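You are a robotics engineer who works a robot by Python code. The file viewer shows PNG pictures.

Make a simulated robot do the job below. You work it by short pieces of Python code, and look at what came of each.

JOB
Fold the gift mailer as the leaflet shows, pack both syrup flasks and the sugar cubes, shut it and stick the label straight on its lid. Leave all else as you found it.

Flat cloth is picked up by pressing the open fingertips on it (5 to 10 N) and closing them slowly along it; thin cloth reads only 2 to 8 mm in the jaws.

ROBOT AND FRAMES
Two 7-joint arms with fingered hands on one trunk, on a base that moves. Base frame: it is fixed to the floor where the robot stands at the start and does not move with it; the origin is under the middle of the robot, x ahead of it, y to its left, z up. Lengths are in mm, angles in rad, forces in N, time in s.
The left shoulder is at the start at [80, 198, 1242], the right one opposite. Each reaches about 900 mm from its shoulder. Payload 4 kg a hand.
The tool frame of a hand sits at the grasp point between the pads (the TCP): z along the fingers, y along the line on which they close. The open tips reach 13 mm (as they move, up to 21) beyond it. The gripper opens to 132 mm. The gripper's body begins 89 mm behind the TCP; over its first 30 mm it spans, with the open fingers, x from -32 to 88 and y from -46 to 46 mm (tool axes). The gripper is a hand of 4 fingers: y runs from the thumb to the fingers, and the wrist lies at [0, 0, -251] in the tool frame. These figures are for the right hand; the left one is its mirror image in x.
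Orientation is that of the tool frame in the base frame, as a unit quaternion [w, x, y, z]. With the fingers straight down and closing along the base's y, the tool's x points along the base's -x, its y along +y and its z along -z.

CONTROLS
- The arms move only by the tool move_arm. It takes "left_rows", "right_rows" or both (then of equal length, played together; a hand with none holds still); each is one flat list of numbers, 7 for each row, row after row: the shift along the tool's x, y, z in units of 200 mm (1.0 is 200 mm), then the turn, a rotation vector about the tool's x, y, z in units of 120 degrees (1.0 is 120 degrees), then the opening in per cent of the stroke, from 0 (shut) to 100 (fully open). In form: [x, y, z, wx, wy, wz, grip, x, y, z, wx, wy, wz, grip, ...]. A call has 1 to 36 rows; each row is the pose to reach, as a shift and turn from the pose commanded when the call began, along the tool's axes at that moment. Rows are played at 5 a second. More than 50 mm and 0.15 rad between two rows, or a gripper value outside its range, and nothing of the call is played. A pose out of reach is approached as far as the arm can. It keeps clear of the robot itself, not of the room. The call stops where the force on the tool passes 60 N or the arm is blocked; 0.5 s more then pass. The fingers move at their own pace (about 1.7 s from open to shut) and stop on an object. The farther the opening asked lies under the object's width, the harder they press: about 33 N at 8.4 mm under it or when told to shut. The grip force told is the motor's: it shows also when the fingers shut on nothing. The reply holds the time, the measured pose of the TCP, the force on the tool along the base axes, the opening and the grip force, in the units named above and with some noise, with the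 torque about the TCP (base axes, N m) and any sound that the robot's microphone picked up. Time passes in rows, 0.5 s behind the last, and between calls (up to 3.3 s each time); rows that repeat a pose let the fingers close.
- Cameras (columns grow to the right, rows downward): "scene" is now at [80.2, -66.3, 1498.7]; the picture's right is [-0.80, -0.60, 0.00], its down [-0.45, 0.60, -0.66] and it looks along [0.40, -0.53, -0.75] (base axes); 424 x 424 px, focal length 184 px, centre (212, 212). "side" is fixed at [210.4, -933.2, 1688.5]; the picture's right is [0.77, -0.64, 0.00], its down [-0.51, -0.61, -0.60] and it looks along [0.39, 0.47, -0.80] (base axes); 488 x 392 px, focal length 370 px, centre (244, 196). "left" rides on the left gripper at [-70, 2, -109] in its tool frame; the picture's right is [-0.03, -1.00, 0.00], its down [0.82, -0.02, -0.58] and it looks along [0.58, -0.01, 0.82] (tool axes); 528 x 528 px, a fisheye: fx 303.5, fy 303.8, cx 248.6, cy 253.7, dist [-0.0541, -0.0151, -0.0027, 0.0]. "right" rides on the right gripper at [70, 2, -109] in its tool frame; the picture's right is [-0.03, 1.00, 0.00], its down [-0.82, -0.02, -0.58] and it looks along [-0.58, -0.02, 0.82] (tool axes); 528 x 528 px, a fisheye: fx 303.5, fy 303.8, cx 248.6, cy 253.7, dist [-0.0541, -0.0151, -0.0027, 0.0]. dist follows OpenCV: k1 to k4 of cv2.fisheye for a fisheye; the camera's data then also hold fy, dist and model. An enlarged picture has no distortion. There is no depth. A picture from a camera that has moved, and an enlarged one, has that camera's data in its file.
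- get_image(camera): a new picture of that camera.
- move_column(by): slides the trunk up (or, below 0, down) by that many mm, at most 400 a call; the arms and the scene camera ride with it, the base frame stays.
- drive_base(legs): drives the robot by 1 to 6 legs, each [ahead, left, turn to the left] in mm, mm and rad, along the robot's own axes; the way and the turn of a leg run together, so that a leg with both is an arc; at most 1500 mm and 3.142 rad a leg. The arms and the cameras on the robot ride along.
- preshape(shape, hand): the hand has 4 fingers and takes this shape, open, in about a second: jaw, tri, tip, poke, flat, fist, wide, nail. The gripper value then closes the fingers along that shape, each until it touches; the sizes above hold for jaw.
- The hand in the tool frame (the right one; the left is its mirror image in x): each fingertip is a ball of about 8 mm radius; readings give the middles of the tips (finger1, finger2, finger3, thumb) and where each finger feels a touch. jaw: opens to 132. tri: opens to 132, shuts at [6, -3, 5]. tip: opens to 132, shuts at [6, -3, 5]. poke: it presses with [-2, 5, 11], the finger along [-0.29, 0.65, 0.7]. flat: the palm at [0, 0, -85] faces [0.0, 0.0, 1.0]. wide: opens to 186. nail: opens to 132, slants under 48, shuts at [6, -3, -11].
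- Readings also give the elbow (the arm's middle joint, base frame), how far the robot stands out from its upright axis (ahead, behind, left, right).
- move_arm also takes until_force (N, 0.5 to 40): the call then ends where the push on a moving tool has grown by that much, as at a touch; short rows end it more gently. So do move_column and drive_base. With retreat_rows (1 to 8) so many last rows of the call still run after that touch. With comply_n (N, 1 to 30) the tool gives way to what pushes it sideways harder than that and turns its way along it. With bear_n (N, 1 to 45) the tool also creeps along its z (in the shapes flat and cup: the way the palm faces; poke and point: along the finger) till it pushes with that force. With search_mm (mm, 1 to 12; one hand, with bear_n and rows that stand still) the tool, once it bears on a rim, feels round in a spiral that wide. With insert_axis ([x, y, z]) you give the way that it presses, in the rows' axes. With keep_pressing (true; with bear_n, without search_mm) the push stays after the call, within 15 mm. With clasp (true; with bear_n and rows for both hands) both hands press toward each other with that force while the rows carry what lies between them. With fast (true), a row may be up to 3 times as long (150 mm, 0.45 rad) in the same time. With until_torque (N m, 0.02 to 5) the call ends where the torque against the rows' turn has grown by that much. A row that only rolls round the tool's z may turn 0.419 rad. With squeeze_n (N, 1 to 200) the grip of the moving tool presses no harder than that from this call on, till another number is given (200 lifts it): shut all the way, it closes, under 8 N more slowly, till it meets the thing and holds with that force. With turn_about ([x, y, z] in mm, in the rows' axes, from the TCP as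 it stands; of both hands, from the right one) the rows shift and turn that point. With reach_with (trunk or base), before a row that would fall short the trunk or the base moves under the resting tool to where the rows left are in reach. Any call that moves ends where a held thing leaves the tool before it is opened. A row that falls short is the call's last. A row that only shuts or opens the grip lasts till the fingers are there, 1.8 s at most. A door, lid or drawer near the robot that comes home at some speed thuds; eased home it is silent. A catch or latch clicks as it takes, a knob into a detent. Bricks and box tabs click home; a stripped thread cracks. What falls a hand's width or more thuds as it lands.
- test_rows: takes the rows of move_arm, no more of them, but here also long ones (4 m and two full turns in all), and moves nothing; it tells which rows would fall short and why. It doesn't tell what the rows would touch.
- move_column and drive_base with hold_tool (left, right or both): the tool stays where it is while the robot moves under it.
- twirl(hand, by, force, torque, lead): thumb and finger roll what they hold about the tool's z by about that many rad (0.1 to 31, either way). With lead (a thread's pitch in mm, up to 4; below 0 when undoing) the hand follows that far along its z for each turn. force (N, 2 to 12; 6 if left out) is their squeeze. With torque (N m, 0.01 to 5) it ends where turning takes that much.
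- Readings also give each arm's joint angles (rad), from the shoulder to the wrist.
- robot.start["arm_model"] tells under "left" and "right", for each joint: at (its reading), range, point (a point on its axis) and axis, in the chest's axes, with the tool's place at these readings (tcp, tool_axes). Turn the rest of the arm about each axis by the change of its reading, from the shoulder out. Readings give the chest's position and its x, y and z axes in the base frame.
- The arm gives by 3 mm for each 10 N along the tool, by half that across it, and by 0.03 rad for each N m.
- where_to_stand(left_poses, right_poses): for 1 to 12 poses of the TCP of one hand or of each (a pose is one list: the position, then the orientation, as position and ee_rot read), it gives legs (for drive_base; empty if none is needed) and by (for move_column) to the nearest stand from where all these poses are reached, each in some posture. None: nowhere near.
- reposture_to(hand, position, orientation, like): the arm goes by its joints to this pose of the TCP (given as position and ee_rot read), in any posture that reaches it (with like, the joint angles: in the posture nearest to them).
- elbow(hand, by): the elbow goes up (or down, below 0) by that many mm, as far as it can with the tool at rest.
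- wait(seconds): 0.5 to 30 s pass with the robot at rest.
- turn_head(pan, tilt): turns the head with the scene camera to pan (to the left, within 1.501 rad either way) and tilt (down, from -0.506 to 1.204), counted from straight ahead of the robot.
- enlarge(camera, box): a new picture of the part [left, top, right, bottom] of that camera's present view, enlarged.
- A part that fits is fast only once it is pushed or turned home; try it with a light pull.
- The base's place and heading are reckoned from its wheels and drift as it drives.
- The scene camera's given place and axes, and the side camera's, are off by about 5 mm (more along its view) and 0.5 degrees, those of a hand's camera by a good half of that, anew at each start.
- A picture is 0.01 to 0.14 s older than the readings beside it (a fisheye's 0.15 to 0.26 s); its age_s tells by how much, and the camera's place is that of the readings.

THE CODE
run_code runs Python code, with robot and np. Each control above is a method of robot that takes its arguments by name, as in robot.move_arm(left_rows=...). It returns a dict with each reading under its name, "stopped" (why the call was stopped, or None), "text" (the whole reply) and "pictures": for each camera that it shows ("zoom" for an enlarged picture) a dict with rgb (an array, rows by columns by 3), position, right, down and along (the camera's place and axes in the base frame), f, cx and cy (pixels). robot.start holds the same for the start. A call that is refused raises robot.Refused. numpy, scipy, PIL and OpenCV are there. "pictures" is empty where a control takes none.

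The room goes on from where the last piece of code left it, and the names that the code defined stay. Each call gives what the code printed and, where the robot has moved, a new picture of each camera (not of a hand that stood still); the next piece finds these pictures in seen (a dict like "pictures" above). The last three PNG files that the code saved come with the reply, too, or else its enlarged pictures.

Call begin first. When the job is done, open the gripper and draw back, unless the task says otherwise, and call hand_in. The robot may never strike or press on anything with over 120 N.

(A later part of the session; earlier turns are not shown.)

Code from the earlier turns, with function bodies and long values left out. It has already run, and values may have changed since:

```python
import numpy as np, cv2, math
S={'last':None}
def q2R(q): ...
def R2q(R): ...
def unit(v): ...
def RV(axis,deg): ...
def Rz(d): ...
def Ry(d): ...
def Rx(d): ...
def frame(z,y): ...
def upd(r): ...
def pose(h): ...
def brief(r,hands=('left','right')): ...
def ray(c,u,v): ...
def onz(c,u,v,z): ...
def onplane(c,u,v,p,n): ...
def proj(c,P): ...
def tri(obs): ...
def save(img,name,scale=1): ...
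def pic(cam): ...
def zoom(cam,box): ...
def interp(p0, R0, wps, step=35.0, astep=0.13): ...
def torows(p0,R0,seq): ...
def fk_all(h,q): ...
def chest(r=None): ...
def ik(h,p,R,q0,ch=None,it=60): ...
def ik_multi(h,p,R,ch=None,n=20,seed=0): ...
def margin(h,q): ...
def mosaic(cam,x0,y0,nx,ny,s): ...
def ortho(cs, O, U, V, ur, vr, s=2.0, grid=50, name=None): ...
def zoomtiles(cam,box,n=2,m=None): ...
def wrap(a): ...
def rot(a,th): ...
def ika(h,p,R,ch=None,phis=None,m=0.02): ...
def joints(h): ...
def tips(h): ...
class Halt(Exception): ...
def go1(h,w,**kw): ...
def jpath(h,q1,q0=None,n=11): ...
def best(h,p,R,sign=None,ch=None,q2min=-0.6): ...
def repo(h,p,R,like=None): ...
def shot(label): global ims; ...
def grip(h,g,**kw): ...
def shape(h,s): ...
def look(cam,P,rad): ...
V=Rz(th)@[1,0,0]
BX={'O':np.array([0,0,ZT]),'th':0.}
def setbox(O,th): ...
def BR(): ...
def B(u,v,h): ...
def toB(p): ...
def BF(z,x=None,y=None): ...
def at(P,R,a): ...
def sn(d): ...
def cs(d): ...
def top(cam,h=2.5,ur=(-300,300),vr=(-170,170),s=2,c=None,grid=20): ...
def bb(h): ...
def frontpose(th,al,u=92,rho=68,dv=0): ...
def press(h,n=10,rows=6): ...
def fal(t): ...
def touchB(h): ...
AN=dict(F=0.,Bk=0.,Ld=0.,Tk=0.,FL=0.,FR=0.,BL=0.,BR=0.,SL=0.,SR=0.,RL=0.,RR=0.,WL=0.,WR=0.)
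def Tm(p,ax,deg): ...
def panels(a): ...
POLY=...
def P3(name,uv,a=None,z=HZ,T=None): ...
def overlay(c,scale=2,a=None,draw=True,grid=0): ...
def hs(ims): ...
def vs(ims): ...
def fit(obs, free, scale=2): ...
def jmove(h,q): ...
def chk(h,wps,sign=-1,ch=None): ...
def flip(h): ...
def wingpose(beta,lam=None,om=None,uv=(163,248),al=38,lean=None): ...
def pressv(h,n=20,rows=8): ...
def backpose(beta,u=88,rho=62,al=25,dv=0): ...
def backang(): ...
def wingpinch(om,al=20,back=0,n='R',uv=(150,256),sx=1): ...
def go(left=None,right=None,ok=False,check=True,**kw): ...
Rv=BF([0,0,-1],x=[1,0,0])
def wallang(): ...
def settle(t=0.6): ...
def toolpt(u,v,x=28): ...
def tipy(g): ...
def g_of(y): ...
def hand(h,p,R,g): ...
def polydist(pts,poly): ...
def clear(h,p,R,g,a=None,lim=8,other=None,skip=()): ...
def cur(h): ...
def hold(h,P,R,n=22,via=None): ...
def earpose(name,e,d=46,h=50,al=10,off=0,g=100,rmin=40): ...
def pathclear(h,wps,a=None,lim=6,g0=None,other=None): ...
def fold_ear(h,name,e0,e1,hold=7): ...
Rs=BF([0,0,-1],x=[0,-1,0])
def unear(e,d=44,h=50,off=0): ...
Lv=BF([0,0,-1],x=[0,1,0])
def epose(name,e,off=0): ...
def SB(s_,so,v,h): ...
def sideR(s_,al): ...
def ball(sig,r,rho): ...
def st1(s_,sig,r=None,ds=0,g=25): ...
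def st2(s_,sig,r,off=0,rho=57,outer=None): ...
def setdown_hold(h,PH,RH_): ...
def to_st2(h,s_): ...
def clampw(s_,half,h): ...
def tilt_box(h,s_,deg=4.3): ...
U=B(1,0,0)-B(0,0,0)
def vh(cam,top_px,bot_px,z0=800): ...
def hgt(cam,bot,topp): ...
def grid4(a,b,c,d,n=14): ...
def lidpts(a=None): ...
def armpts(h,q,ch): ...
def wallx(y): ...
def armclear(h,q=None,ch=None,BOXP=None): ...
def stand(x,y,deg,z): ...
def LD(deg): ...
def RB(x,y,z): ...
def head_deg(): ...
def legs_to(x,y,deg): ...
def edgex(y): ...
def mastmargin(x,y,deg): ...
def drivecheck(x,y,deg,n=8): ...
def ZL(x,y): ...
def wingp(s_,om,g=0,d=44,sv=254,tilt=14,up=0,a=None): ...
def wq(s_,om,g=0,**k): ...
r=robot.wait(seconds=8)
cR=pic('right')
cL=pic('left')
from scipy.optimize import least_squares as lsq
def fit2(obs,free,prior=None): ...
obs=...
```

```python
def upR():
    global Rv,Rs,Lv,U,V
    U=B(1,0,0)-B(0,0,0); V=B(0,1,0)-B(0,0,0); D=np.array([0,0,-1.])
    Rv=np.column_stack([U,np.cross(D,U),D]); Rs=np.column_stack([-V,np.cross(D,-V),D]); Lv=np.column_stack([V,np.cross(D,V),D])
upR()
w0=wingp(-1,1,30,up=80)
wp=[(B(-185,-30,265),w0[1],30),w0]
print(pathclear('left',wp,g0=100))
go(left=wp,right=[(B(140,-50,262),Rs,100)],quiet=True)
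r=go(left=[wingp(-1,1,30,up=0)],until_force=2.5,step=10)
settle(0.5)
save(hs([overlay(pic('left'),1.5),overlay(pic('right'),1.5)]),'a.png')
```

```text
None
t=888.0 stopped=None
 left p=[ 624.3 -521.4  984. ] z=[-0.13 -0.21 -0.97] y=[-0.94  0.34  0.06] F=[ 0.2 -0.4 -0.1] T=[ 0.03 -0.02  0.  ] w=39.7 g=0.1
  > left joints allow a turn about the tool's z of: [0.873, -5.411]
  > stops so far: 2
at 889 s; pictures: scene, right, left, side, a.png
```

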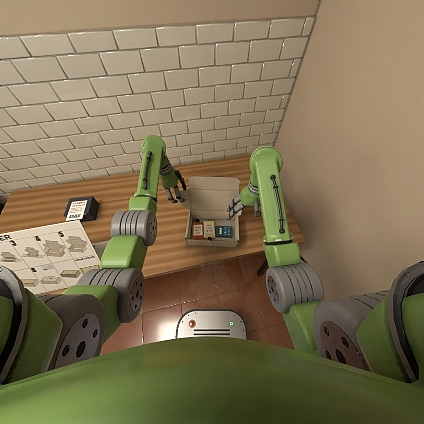

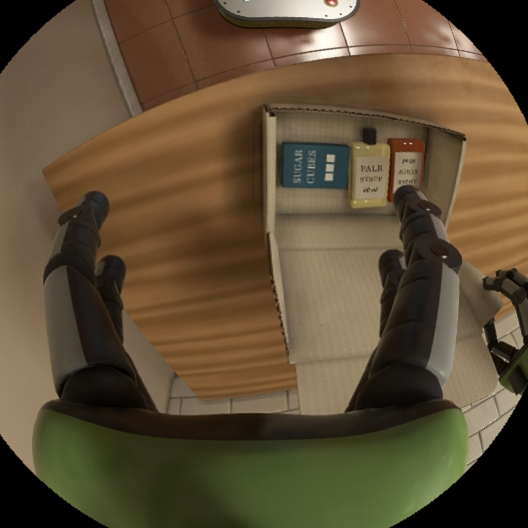

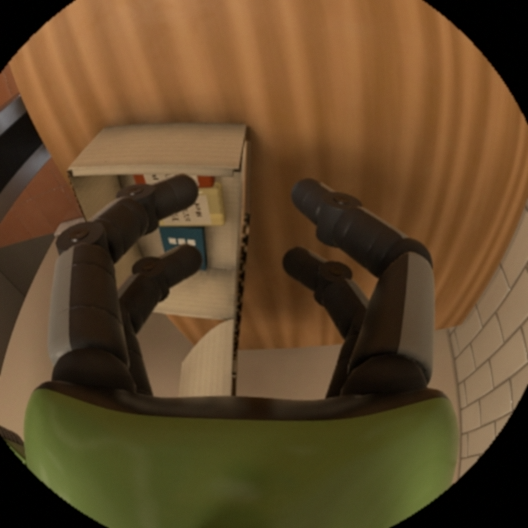

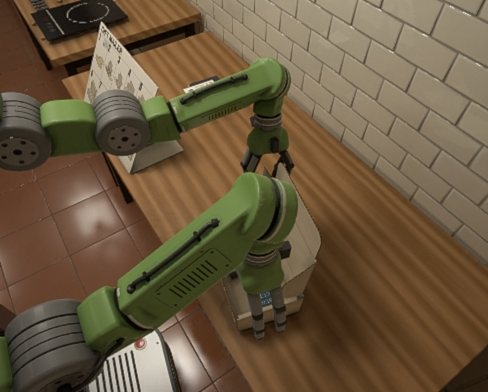

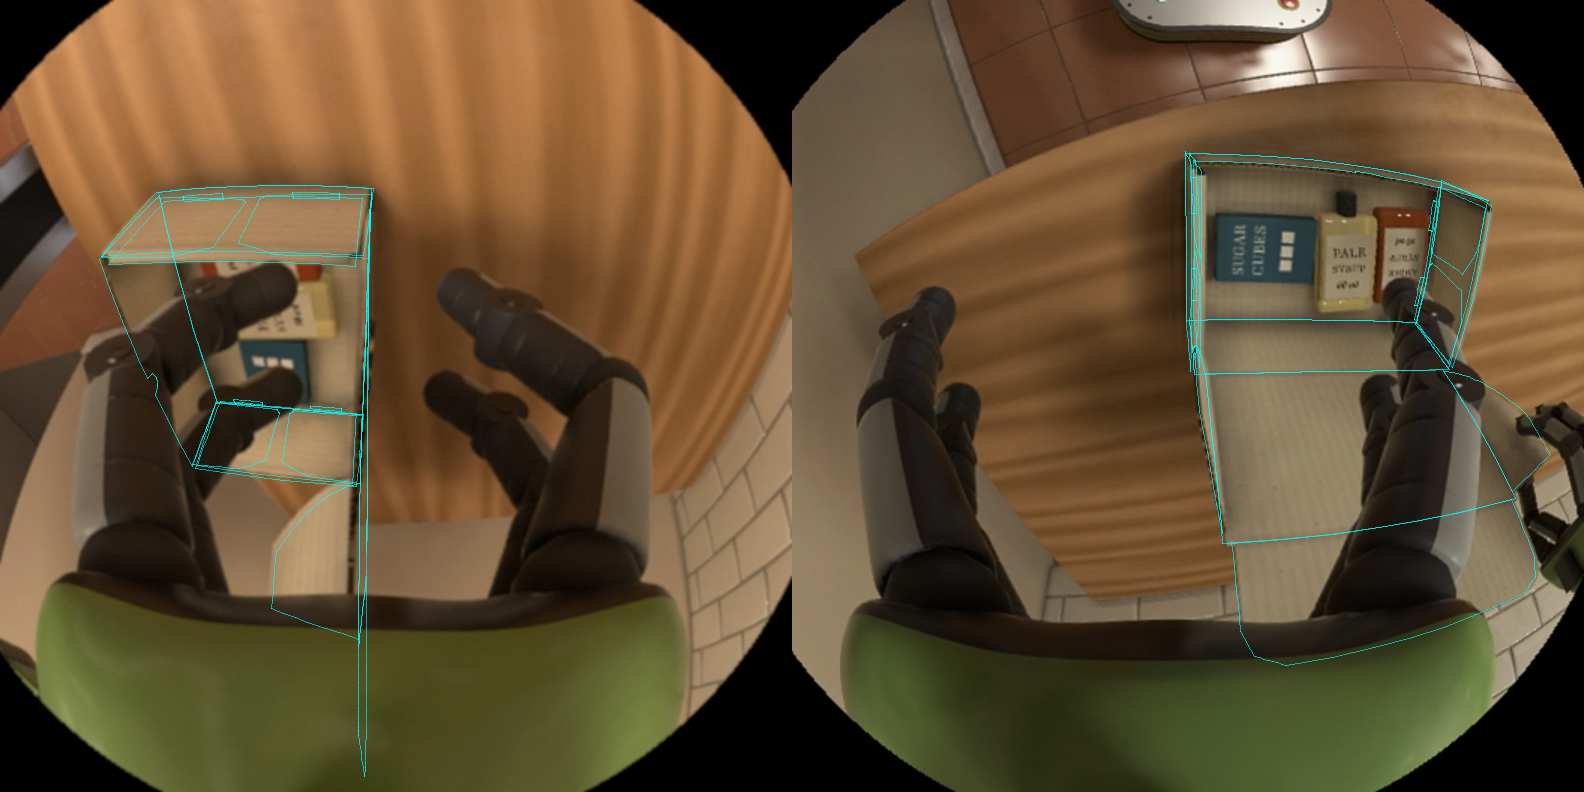

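```python
AN['Ld']=0.3
w=wingp(-1,-1,30)
go(left=[w,(w[0],w[1],15),(w[0],w[1],0),(w[0],w[1],0),(w[0],w[1],0),(w[0],w[1],0)],squeeze_n=25,quiet=True)
def wq(s_,om,g=0,dz=2,**k):
    p,R,g=wingp(s_,om,g,**k); return (p-[0,0,dz],R,g)
r=go(left=[wq(-1,om,dz=3) for om in np.arange(4,57,4)]); 
r=go(left=[wq(-1,om,dz=3) for om in np.arange(60,119,3.4)]+[wq(-1,119,dz=3)]*3)
r=robot.wait(seconds=8); upd(r); print(r['left_mean force'],r['left_torque'])
AN['WL']=115; c1=pic('left')
i1=overlay(c1,1.5)
go(left=[wq(-1,om,dz=3) for om in np.arange(116,88,-3)]+[wq(-1,88,10),wq(-1,88,20),wq(-1,88,30),wq(-1,88,30)])
go(left=[wq(-1,88,30,up=80),(B(-105,-40,262),Lv,100)],right=[(B(105,-40,262),Rs,100)],quiet=True)
settle(1.0)
AN['WL']=85
cR=pic('right'); save(overlay(cR,2),'a.png'); cL=pic('left'); save(overlay(cL,2),'b.png'); save(i1,'c.png')
```

```text
t=895.7 stopped=None
 left p=[ 579.7 -524.1  983.1] z=[ 0.09 -0.18 -0.98] y=[-0.82 -0.57  0.03] F=[-0.9  0.8  1.7] T=[ 0.05  0.04 -0.14] w=0.4 g=25.5
  > left_touch: [[-17.9, 1.8, 3.3], [18.8, 2.4, 3.7], [18.0, -1.0, 3.9], [-17.3, -1.2, 3.9]]
  > left joints allow a turn about the tool's z of: [1.745, -4.538]
  > stops so far: 2
t=900.0 stopped=None
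 left p=[ 561.1 -567.8  983.1] z=[ 0.2   0.06 -0.98] y=[ 0.14 -0.99 -0.03] F=[-0.4  1.6  3.7] T=[ 0.02  0.02 -0.03] w=0.5 g=24.4
  > left_mean force: [-0.84, 1.11, 4.01]
  > left_touch: [[-18.1, 2.1, 3.8], [18.5, 2.4, 3.5], [19.0, -1.5, 3.1], [-18.0, -2.1, 3.5]]
  > right_mean force: [-0.16, -0.09, 0.15]
  > left joints allow a turn about the tool's z of: [2.967, -3.142]
  > stops so far: 2
[-0.7, 1.61, 3.69] [0.0, -0.01, -0.01]
t=912.2 stopped=None
 left p=[ 566.6 -545.1  981.7] z=[ 0.18 -0.09 -0.98] y=[-0.39 -0.92  0.01] F=[ 1.1 -0.5  0.5] T=[-0.01 -0.02  0.  ] w=39.5 g=0.1
  > left_mean force: [-0.04, 0.07, 0.09]
  > right_mean force: [0.04, 0.11, -0.13]
  > left joints allow a turn about the tool's z of: [2.269, -3.84]
  > stops so far: 2
at 915 s; pictures: scene, right, left, side, a.png, b.png, c.png
```

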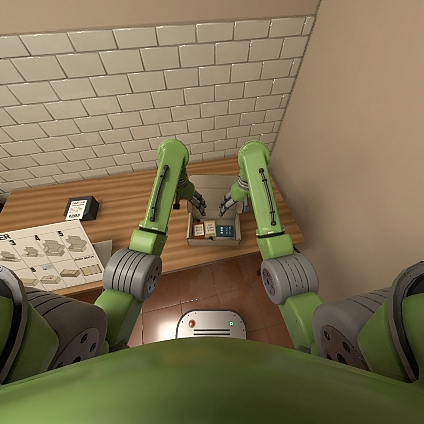

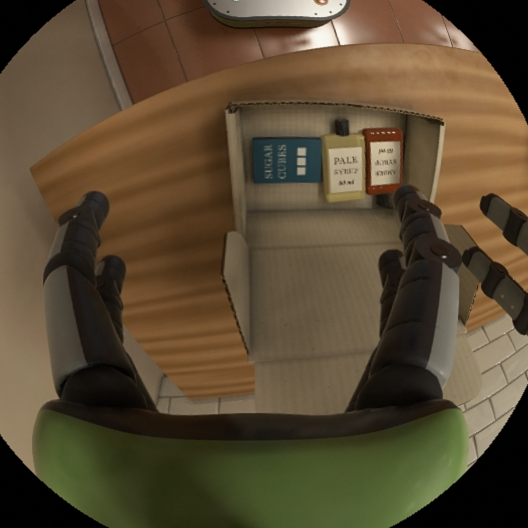

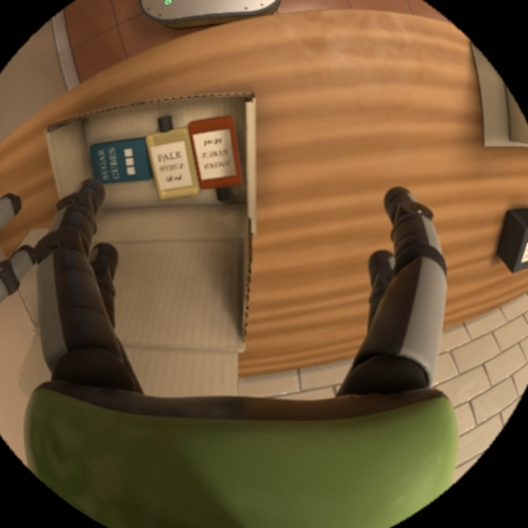

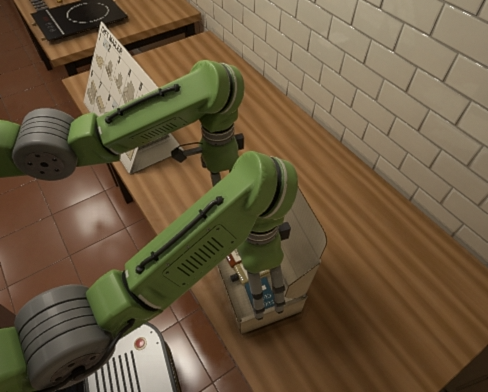

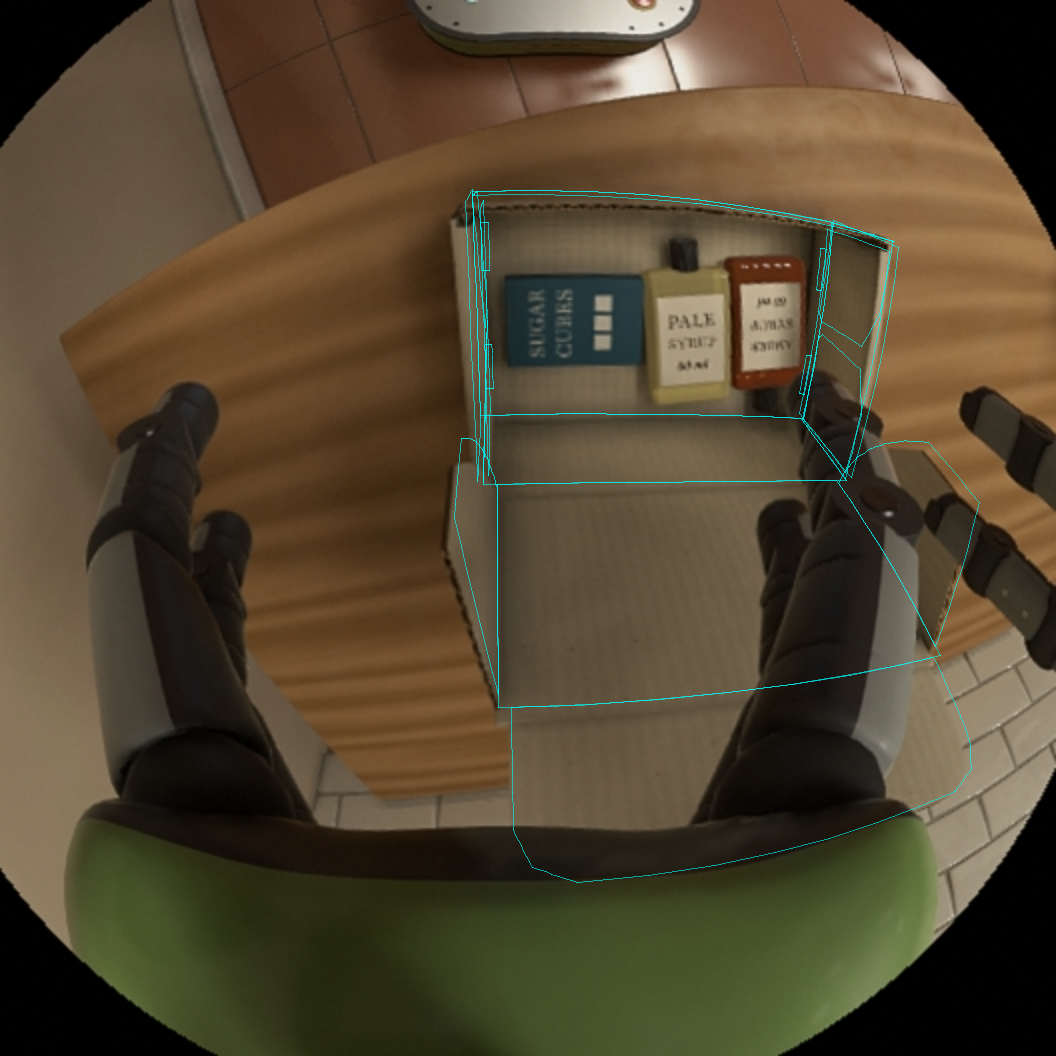

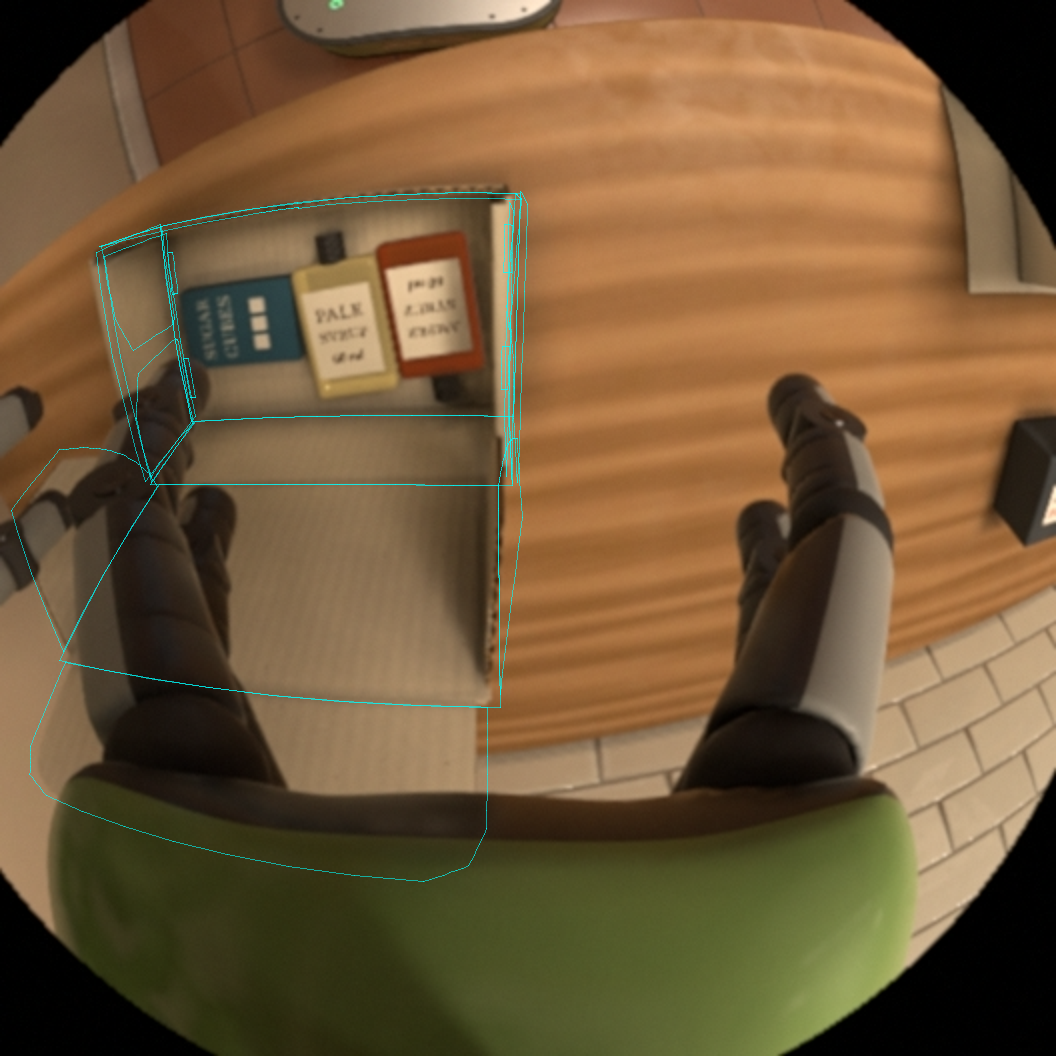

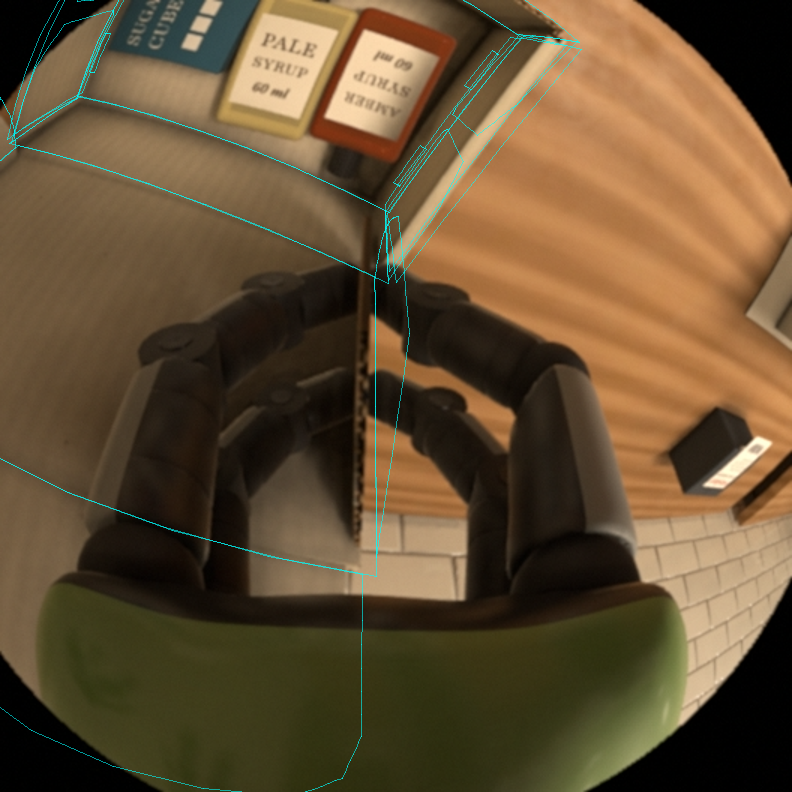

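```python
obs=[(cR,'F',(118,-157.5),(461,207)),(cR,'F',(-118,-157.5),(888,243)),(cR,'WR',(182,223.5),(453,464)),(cR,'WR',(182,275.5),(445,553)),(cR,'Ld',(110,306.5),(499,722)),(cR,'WL',(-182,223.5),(922,451)),(cR,'Ld',(-110,306.5),(932,662)),
(cL,'F',(-118,-157.5),(505,186),.5),(cL,'F',(118,-157.5),(96,256),.5),(cL,'WL',(-182,223.5),(499,437),.5),(cL,'WL',(-182,275.5),(501,520),.5),(cL,'Ld',(-110,306.5),(488,701),.5)]
fit2(obs,['u','v','th','WR','WL','Ld']); upR()
save(hs([overlay(cR,2)[150:800,400:1050],overlay(cL,2)[150:800,0:650]]),'a.png',1.4)
```

```text
{'u': np.float64(3.5), 'v': np.float64(2.3), 'th': np.float64(1.8), 'WR': np.float64(-1.0), 'WL': np.float64(3.4), 'Ld': np.float64(-2.5)} res [-1, 1, -1, -5, -1, -1, 0, -3, -1, 2, 0, -4, 3, 0, 2, 5, -1, 1, 0, 4, 0, 5, 5, 7]
{'O': array([ 488.88, -637.52,  800.  ]), 'th': np.float64(-19.21614232779285)} {'F': 87.0, 'Bk': 87.0, 'Ld': -2.2, 'Tk': 0.0, 'WL': 88.4, 'WR': 78.2}
at 915 s; pictures: a.png
```

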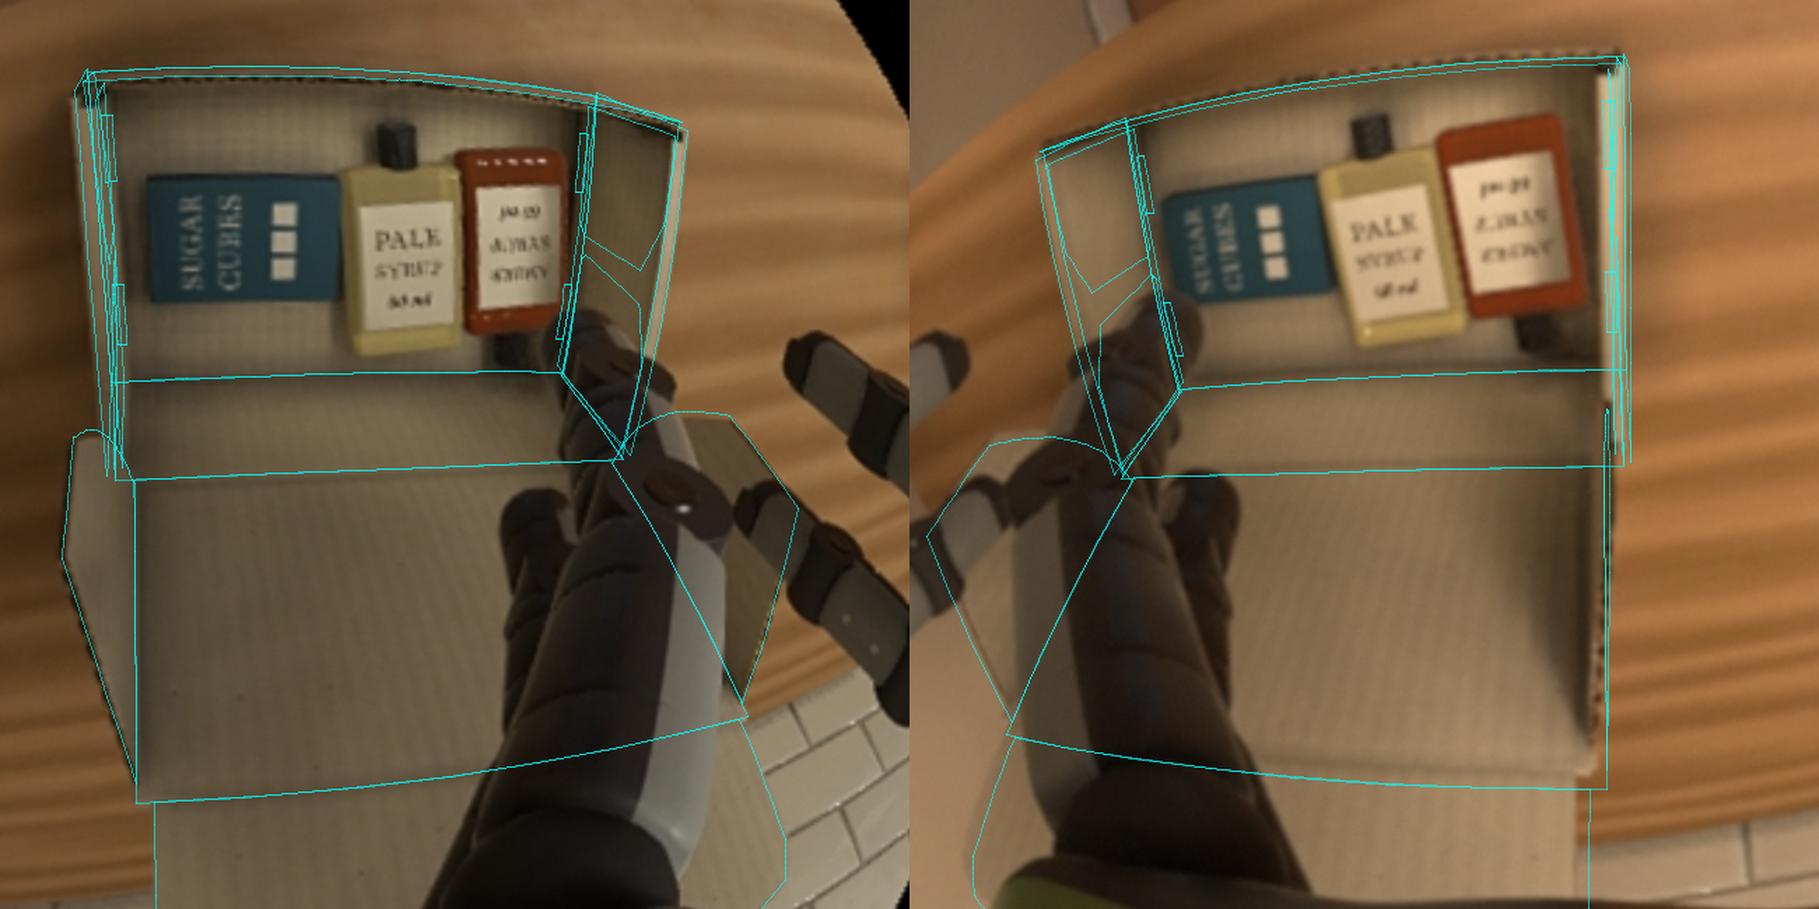

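```python
def tuckp(tau,al,ld=None,u=0,d=50,g=0,sx=1,up=0):
    a=dict(AN); a['Tk']=tau
    if ld is not None: a['Ld']=ld
    T=panels(a); f=lambda uu,v: np.ravel(P3('Tk',(uu,v),a,1.25,T))
    P=f(u,306.5+d)
    z=V*sn(al)+np.array([0,0,-cs(al)]); x=U*sx
    R=np.column_stack([x,np.cross(z,x),z])
    return (P-z*(4+up),R,g)
print(toB(tuckp(0,15)[0]),toB(tuckp(100,85,8)[0]))
c0=chest()[0]
for h in ('left','right'):
  for sx in (1,-1):
    for back,z in ((80,1380),(80,1300)):
        ch=stand(*(c0-V*back)[:2],BX['th'],z); print(h,sx,back,z)
        for tau,al,ld in ((0,10,-2),(25,30,2),(50,50,5),(75,68,6),(100,85,6)):
            w=tuckp(tau,al,ld,u=-15 if h=='left' else 15,sx=sx); q=best(h,w[0],w[1],sign=-1,ch=ch)
            print('   ',tau,None if q is None else np.round(q,2))
```

```text
[  0.    97.87 284.17] [ -0.    15.47 217.98]
left 1 80 1380
    0 [-0.31  0.95  0.34  0.59  0.68 -2.13 -2.11]
    25 [-0.38  0.42  0.53  1.22  0.5  -2.06 -2.13]
    50 [-0.47 -0.03  0.71  1.41  0.09 -1.54 -2.27]
    75 [-0.53 -0.22  0.63  1.47 -0.39 -1.02 -2.19]
    100 [-0.56 -0.24  0.54  1.31 -1.18 -0.66 -1.6 ]
left 1 80 1300
    0 [-0.31  1.08  0.34  0.61  0.83 -2.36 -1.97]
    25 [-0.38  0.49  0.69  1.13  0.63 -2.27 -2.03]
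    50 [-0.47  0.07  0.78  1.46  0.21 -1.8  -2.24]
    75 [-0.53 -0.07  0.51  1.72 -0.19 -1.3  -2.29]
    100 [-0.56 -0.18  0.44  1.63 -0.79 -0.79 -2.01]
left -1 80 1380
    0 [-0.31  0.95  0.34  0.59  0.68 -2.13  1.03]
    25 [-0.38  0.42  0.53  1.22  0.5  -2.06  1.01]
    50 [-0.47 -0.03  0.71  1.41  0.09 -1.54  0.87]
    75 [-0.53 -0.22  0.63  1.47 -0.39 -1.02  0.96]
    100 [-0.56 -0.24  0.54  1.31 -1.18 -0.66  1.54]
left -1 80 1300
    0 [-0.31  1.08  0.34  0.61  0.83 -2.36  1.17]
    25 [-0.38  0.49  0.69  1.13  0.63 -2.27  1.11]
    50 [-0.47  0.07  0.78  1.46  0.21 -1.8   0.91]
    75 [-0.53 -0.07  0.51  1.72 -0.19 -1.3   0.85]
    100 [-0.56 -0.18  0.44  1.63 -0.79 -0.79  1.13]
right 1 80 1380
    0 [-0.3   0.93  0.37  0.58  0.68 -2.13 -2.12]
    25 [-0.37  0.4   0.54  1.22  0.51 -2.05 -2.14]
    50 [-0.46 -0.04  0.72  1.42  0.09 -1.54 -2.28]
    75 [-0.52 -0.23  0.63  1.48 -0.38 -1.01 -2.2 ]
    100 [-0.54 -0.25  0.54  1.32 -1.18 -0.65 -1.61]
right 1 80 1300
    0 [-0.3   1.06  0.37  0.6   0.83 -2.36 -1.98]
    25 [-0.37  0.47  0.71  1.12  0.63 -2.27 -2.04]
    50 [-0.46  0.05  0.79  1.46  0.22 -1.8  -2.25]
    75 [-0.52 -0.09  0.52  1.73 -0.18 -1.29 -2.3 ]
    100 [-0.54 -0.19  0.44  1.63 -0.78 -0.78 -2.02]
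right -1 80 1380
    0 [-0.3   0.93  0.37  0.58  0.68 -2.13  1.02]
    25 [-0.37  0.4   0.54  1.22  0.51 -2.05  1.  ]
    50 [-0.46 -0.04  0.72  1.42  0.09 -1.54  0.86]
    75 [-0.52 -0.23  0.63  1.48 -0.38 -1.01  0.94]
    100 [-0.54 -0.25  0.54  1.32 -1.18 -0.65  1.53]
right -1 80 1300
    0 [-0.3   1.06  0.37  0.6   0.83 -2.36  1.16]
    25 [-0.37  0.47  0.71  1.12  0.63 -2.27  1.1 ]
    50 [-0.46  0.05  0.79  1.46  0.22 -1.8   0.9 ]
    75 [-0.52 -0.09  0.52  1.73 -0.18 -1.29  0.84]
    100 [-0.54 -0.19  0.44  1.63 -0.78 -0.78  1.12]
at 915 s; pictures: none, as the robot has not moved
```

```python
go(left=[(B(-200,-40,262),Rz(-45)@Lv,100),(B(-230,50,270),Rv,100)],right=[(B(60,-50,300),Rz(45)@Rs,50)],quiet=True)
r=robot.drive_base(legs=[[-70,0,0]]); upd(r); print(r['stopped'], r['robot x, y, heading'],toB(pose('right')[0]),toB(pose('left')[0]),chest()[0])
w0=tuckp(0,18,u=10,g=45)
wp=[(B(20,-20,335),w0[1],45),(w0[0]+[0,0,52],w0[1],45)]
print(pathclear('right',wp+[w0],g0=50))
go(right=wp,left=[(B(-230,20,270),Rv,100)])
settle(0.6)
save(hs([overlay(pic('right'),1.5),overlay(pic('left'),1.5)]),'a.png')
```

```text
None [-77.8, -440.3, -0.314] [  59.78 -123.59  302.5 ] [-227.7   -27.66  270.8 ] [ -81.  -438.9 1404.7]
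None
t=923.1 stopped=None
 left p=[ 589.1 -430.1 1067.1] z=[-0.  0. -1.] y=[-0.94  0.33  0.  ] F=[ 0.4 -0.2 -0.3] T=[ 0.03  0.01 -0.04] w=132.0 g=0.1
 right p=[ 583.9 -679.2 1133.7] z=[ 0.29 -0.1  -0.95] y=[-0.9   0.31 -0.3 ] F=[-0.1  0.2 -0.4] T=[ 0.03 -0.02  0.02] w=58.9 g=0.0
  > left joints allow a turn about the tool's z of: [1.047, -5.411]
  > right joints allow a turn about the tool's z of: [5.236, -0.873]
  > stops so far: 2
at 924 s; pictures: scene, right, left, side, a.png
```

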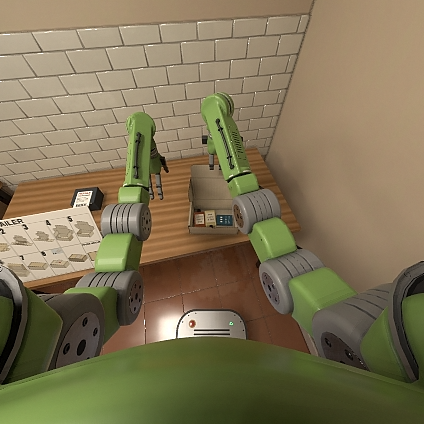

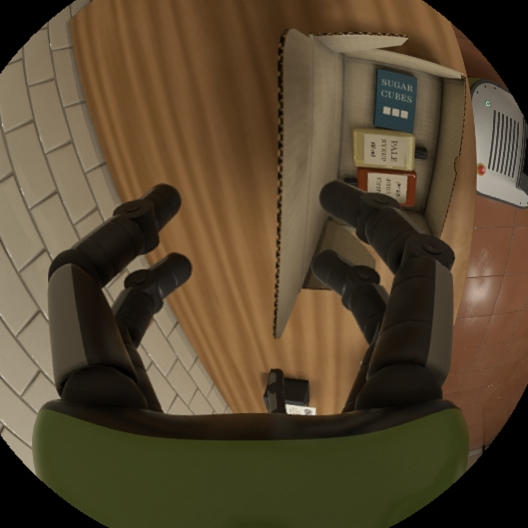

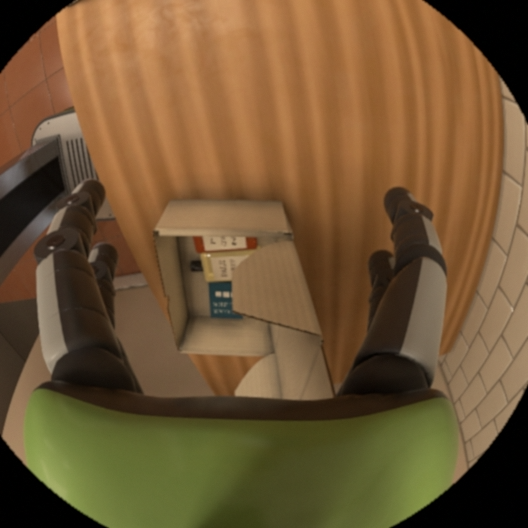

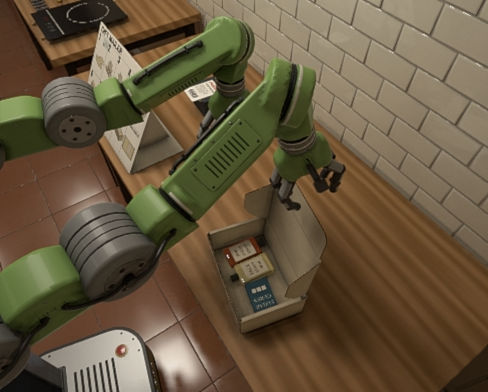

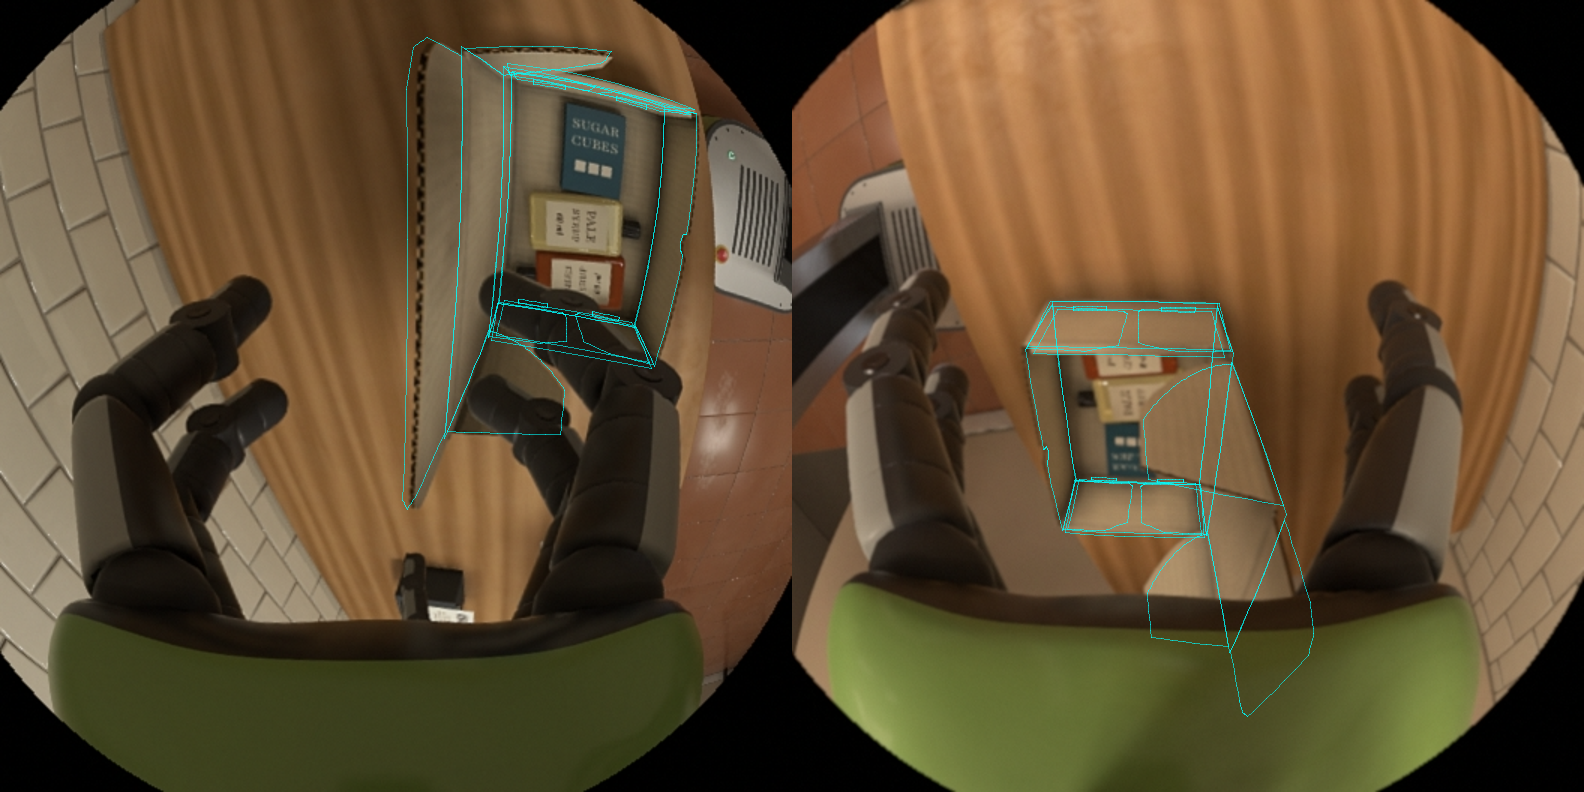

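```python
AN['Ld']=-1
w=tuckp(0,14,u=10,g=40)
r=go(right=[w],until_force=2.5,step=10,quiet=True); print(r['stopped'],toB(pose('right')[0]))
go(right=[(w[0],w[1],25),(w[0],w[1],10),(w[0],w[1],0),(w[0],w[1],0),(w[0],w[1],0),(w[0],w[1],0)],squeeze_n=18)
def tk(tau,g=0):
    return tuckp(tau,np.interp(tau,[0,15,100,110],[14,33,88,92]),np.interp(tau,[0,30,110],[-1,4,6]),u=10,g=g)
r=go(right=[tk(t) for t in np.arange(3,52,3)]+[tk(51)]*2)
settle(0.5)
AN['Tk']=51; AN['Ld']=4.5
save(hs([overlay(pic('right'),1.5),overlay(pic('left'),1.5)]),'a.png')
```

```text
None [ 10.79  92.63 284.7 ]
t=930.2 stopped=None
 right p=[ 574.1 -678.6 1083.1] z=[ 0.22 -0.07 -0.97] y=[-0.92  0.32 -0.23] F=[ 0.   0.  -0.7] T=[ 0.    0.11 -0.02] w=0.8 g=18.0
  > left_mean force: [-0.19, 0.03, -0.12]
  > right_mean force: [-0.29, 0.21, -0.09]
  > right_touch: [[17.8, 1.9, 5.5], [-18.0, 1.2, 4.2], [-18.2, -1.5, 3.1], [18.8, -2.1, 3.0]]
  > right joints allow a turn about the tool's z of: [5.236, -0.873]
  > stops so far: 2
t=934.1 stopped=None
 right p=[ 515.4 -658.4 1071.6] z=[ 0.79 -0.27 -0.55] y=[-0.52  0.18 -0.83] F=[-2.  -1.4  7. ] T=[0.   0.16 0.03] w=0.7 g=17.7
  > left_mean force: [0.2, 0.03, 0.36]
  > right_mean force: [-2.03, -1.11, 6.9]
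  > right_touch: [[18.1, 2.2, 7.2], [-19.1, 2.5, 7.6], [-17.7, -2.8, 2.4], [18.7, -3.2, 2.8]]
  > right joints allow a turn about the tool's z of: [5.236, -0.698]
  > stops so far: 2
at 935 s; pictures: scene, right, side, a.png
```

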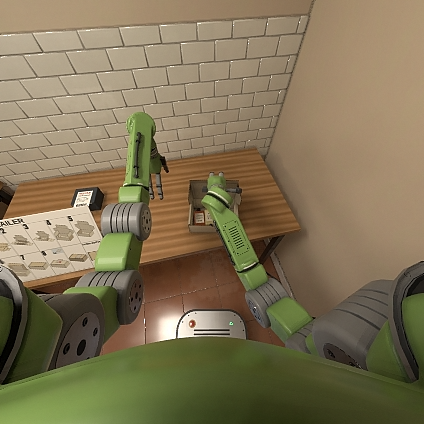

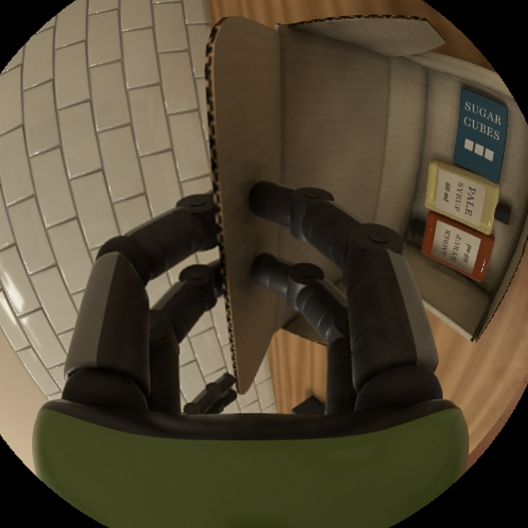

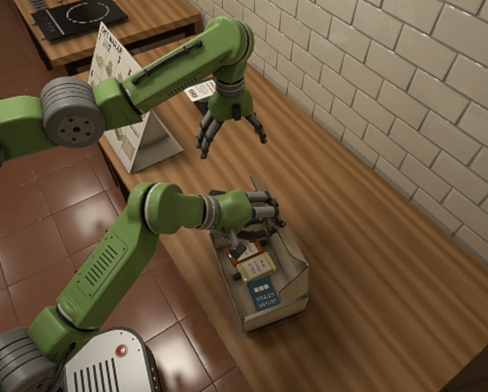

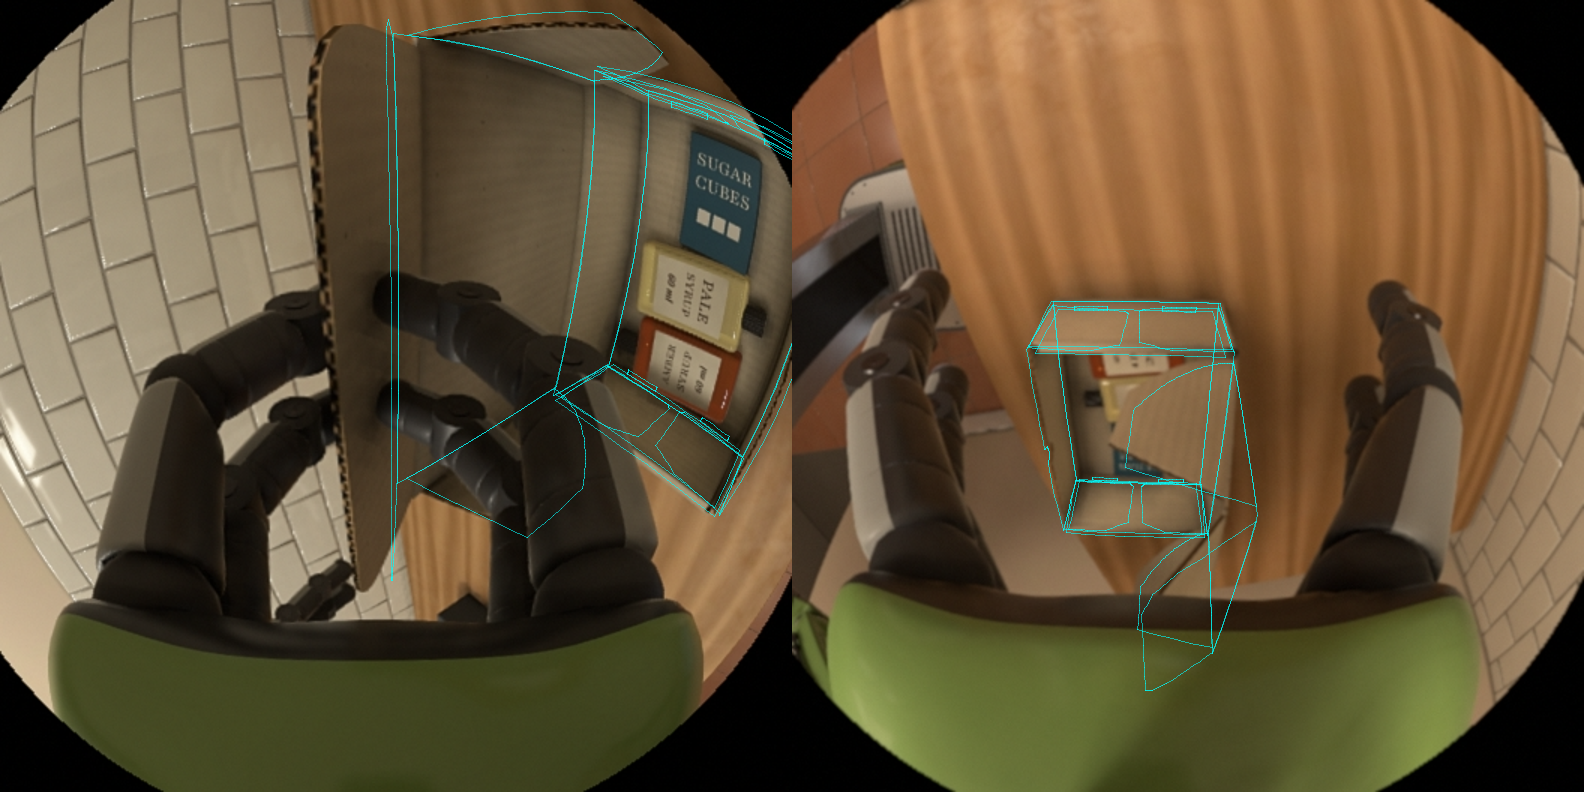

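```python
cR=pic('right'); cL=pic('left'); k=4/3
obs=[(cR,'Ld',(110,306.5),(418*k,38*k)),(cR,'Tk',(84,382),(316*k,66*k)),(cR,'Tk',(-84,382),(351*k,572*k)),(cR,'WR',(182,223.5),(668*k,62*k)),
(cL,'WL',(-182,275.5),((1110-792)*k,444*k),.5),(cL,'Ld',(-110,306.5),((1232-792)*k,490*k),.5)]
fit2(obs,['Ld','Tk','Bk'])
def tuck_local(P):
    T=panels(AN); f=lambda uu,v: np.ravel(P3('Tk',(uu,v),AN,1.25,T))
    O=f(0,306.5); e=f(0,307.5)-O; n=np.cross(U,e)
    return np.round([(P-O)@U,(P-O)@e,(P-O)@n],1)
print([tuck_local(t) for t in tips('right')])
save(overlay(cR,2),'a.png')
```

```text
{'Ld': np.float64(20.4), 'Tk': np.float64(-28.0), 'Bk': np.float64(-10.8)} res [5, -8, -2, 36, 8, 8, -6, -4, 8, 2, 5, 12]
{'O': array([ 488.88, -637.52,  800.  ]), 'th': np.float64(-19.21614232779285)} {'F': 87.0, 'Bk': 76.2, 'Ld': 24.9, 'Tk': 23.0, 'WL': 88.4, 'WR': 78.2}
[array([28.8, 52.4,  8.3]), array([-7. , 52.4,  7.1]), array([-7.2, 55.2, -4.6]), array([30.1, 55.2, -4.4])]
at 935 s; pictures: a.png
```

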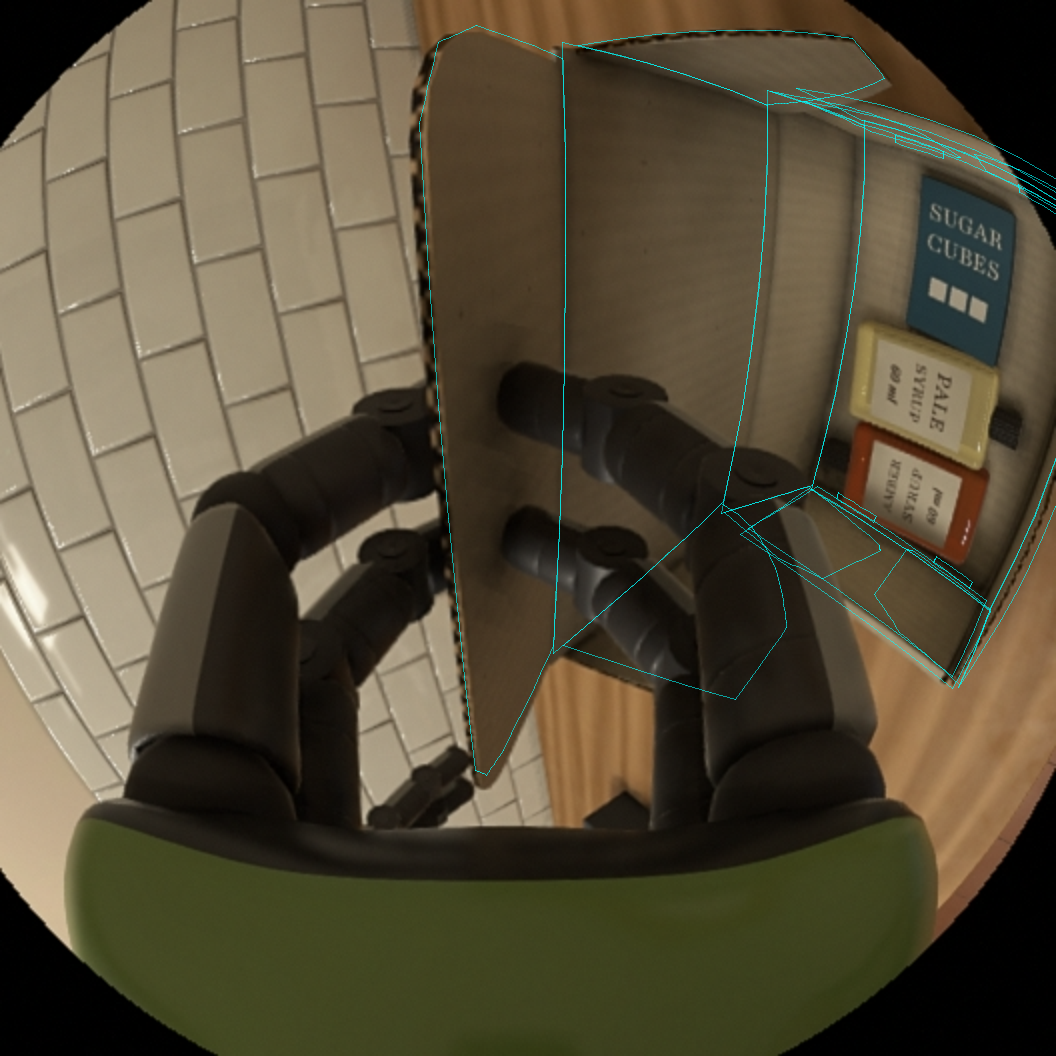

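```python
AN['Bk']=84
fit2([o for o in obs if o[2]!=(84,382)],['Ld','Tk'])
print([tuck_local(t) for t in tips('right')], toB(pose('right')[0]))
t0,l0=AN['Tk'],AN['Ld']; d0=np.mean([tuck_local(t)[1] for t in tips('right')])-1
print(toB(tuckp(t0,56,l0,u=10,d=d0)[0]))
def tk2(tau,g=0):
    return tuckp(tau,np.interp(tau,[t0,55,100,110],[57,72,90,93]),np.interp(tau,[t0,60,110],[l0,12,10]),u=10,d=np.interp(tau,[t0,60],[d0,d0-4]),g=g)
r=go(right=[tk2(t) for t in np.arange(t0+3,68,3)]+[tk2(68)]*2)
settle(0.5)
AN['Tk']=68; AN['Ld']=11.7
cR=pic('right'); cL=pic('left')
save(overlay(cR,2),'a.png'); save(overlay(cL,2)[300:900,200:800],'b.png')
```

```text
{'Ld': np.float64(-11.8), 'Tk': np.float64(2.9)} res [-4, -10, -5, 13, 5, -5, 3, 9, 4, 16]
{'O': array([ 488.88, -637.52,  800.  ]), 'th': np.float64(-19.21614232779285)} {'F': 87.0, 'Bk': 84.0, 'Ld': 13.1, 'Tk': 25.9, 'WL': 88.4, 'WR': 78.2}
[array([28.8, 48.9, 10.5]), array([-7. , 48.9,  9.4]), array([-7.2, 51.9, -2.3]), array([30.1, 51.9, -2.1])] [ 10.95  32.01 271.5 ]
[ 10.    36.26 273.31]
t=937.9 stopped=None
 right p=[ 507.4 -652.9 1043.3] z=[ 0.92 -0.32 -0.22] y=[-0.21  0.07 -0.98] F=[-1.7 -2.6  5.2] T=[-0.01  0.   -0.01] w=1.0 g=17.6
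  > right_touch: [[18.1, 1.4, 4.8], [-19.0, 3.0, 4.0], [-18.1, -0.7, 3.8], [18.6, -1.2, 4.5]]
  > right joints allow a turn about the tool's z of: [4.887, -1.047]
  > stops so far: 2
at 938 s; pictures: scene, right, side, a.png, b.png
```

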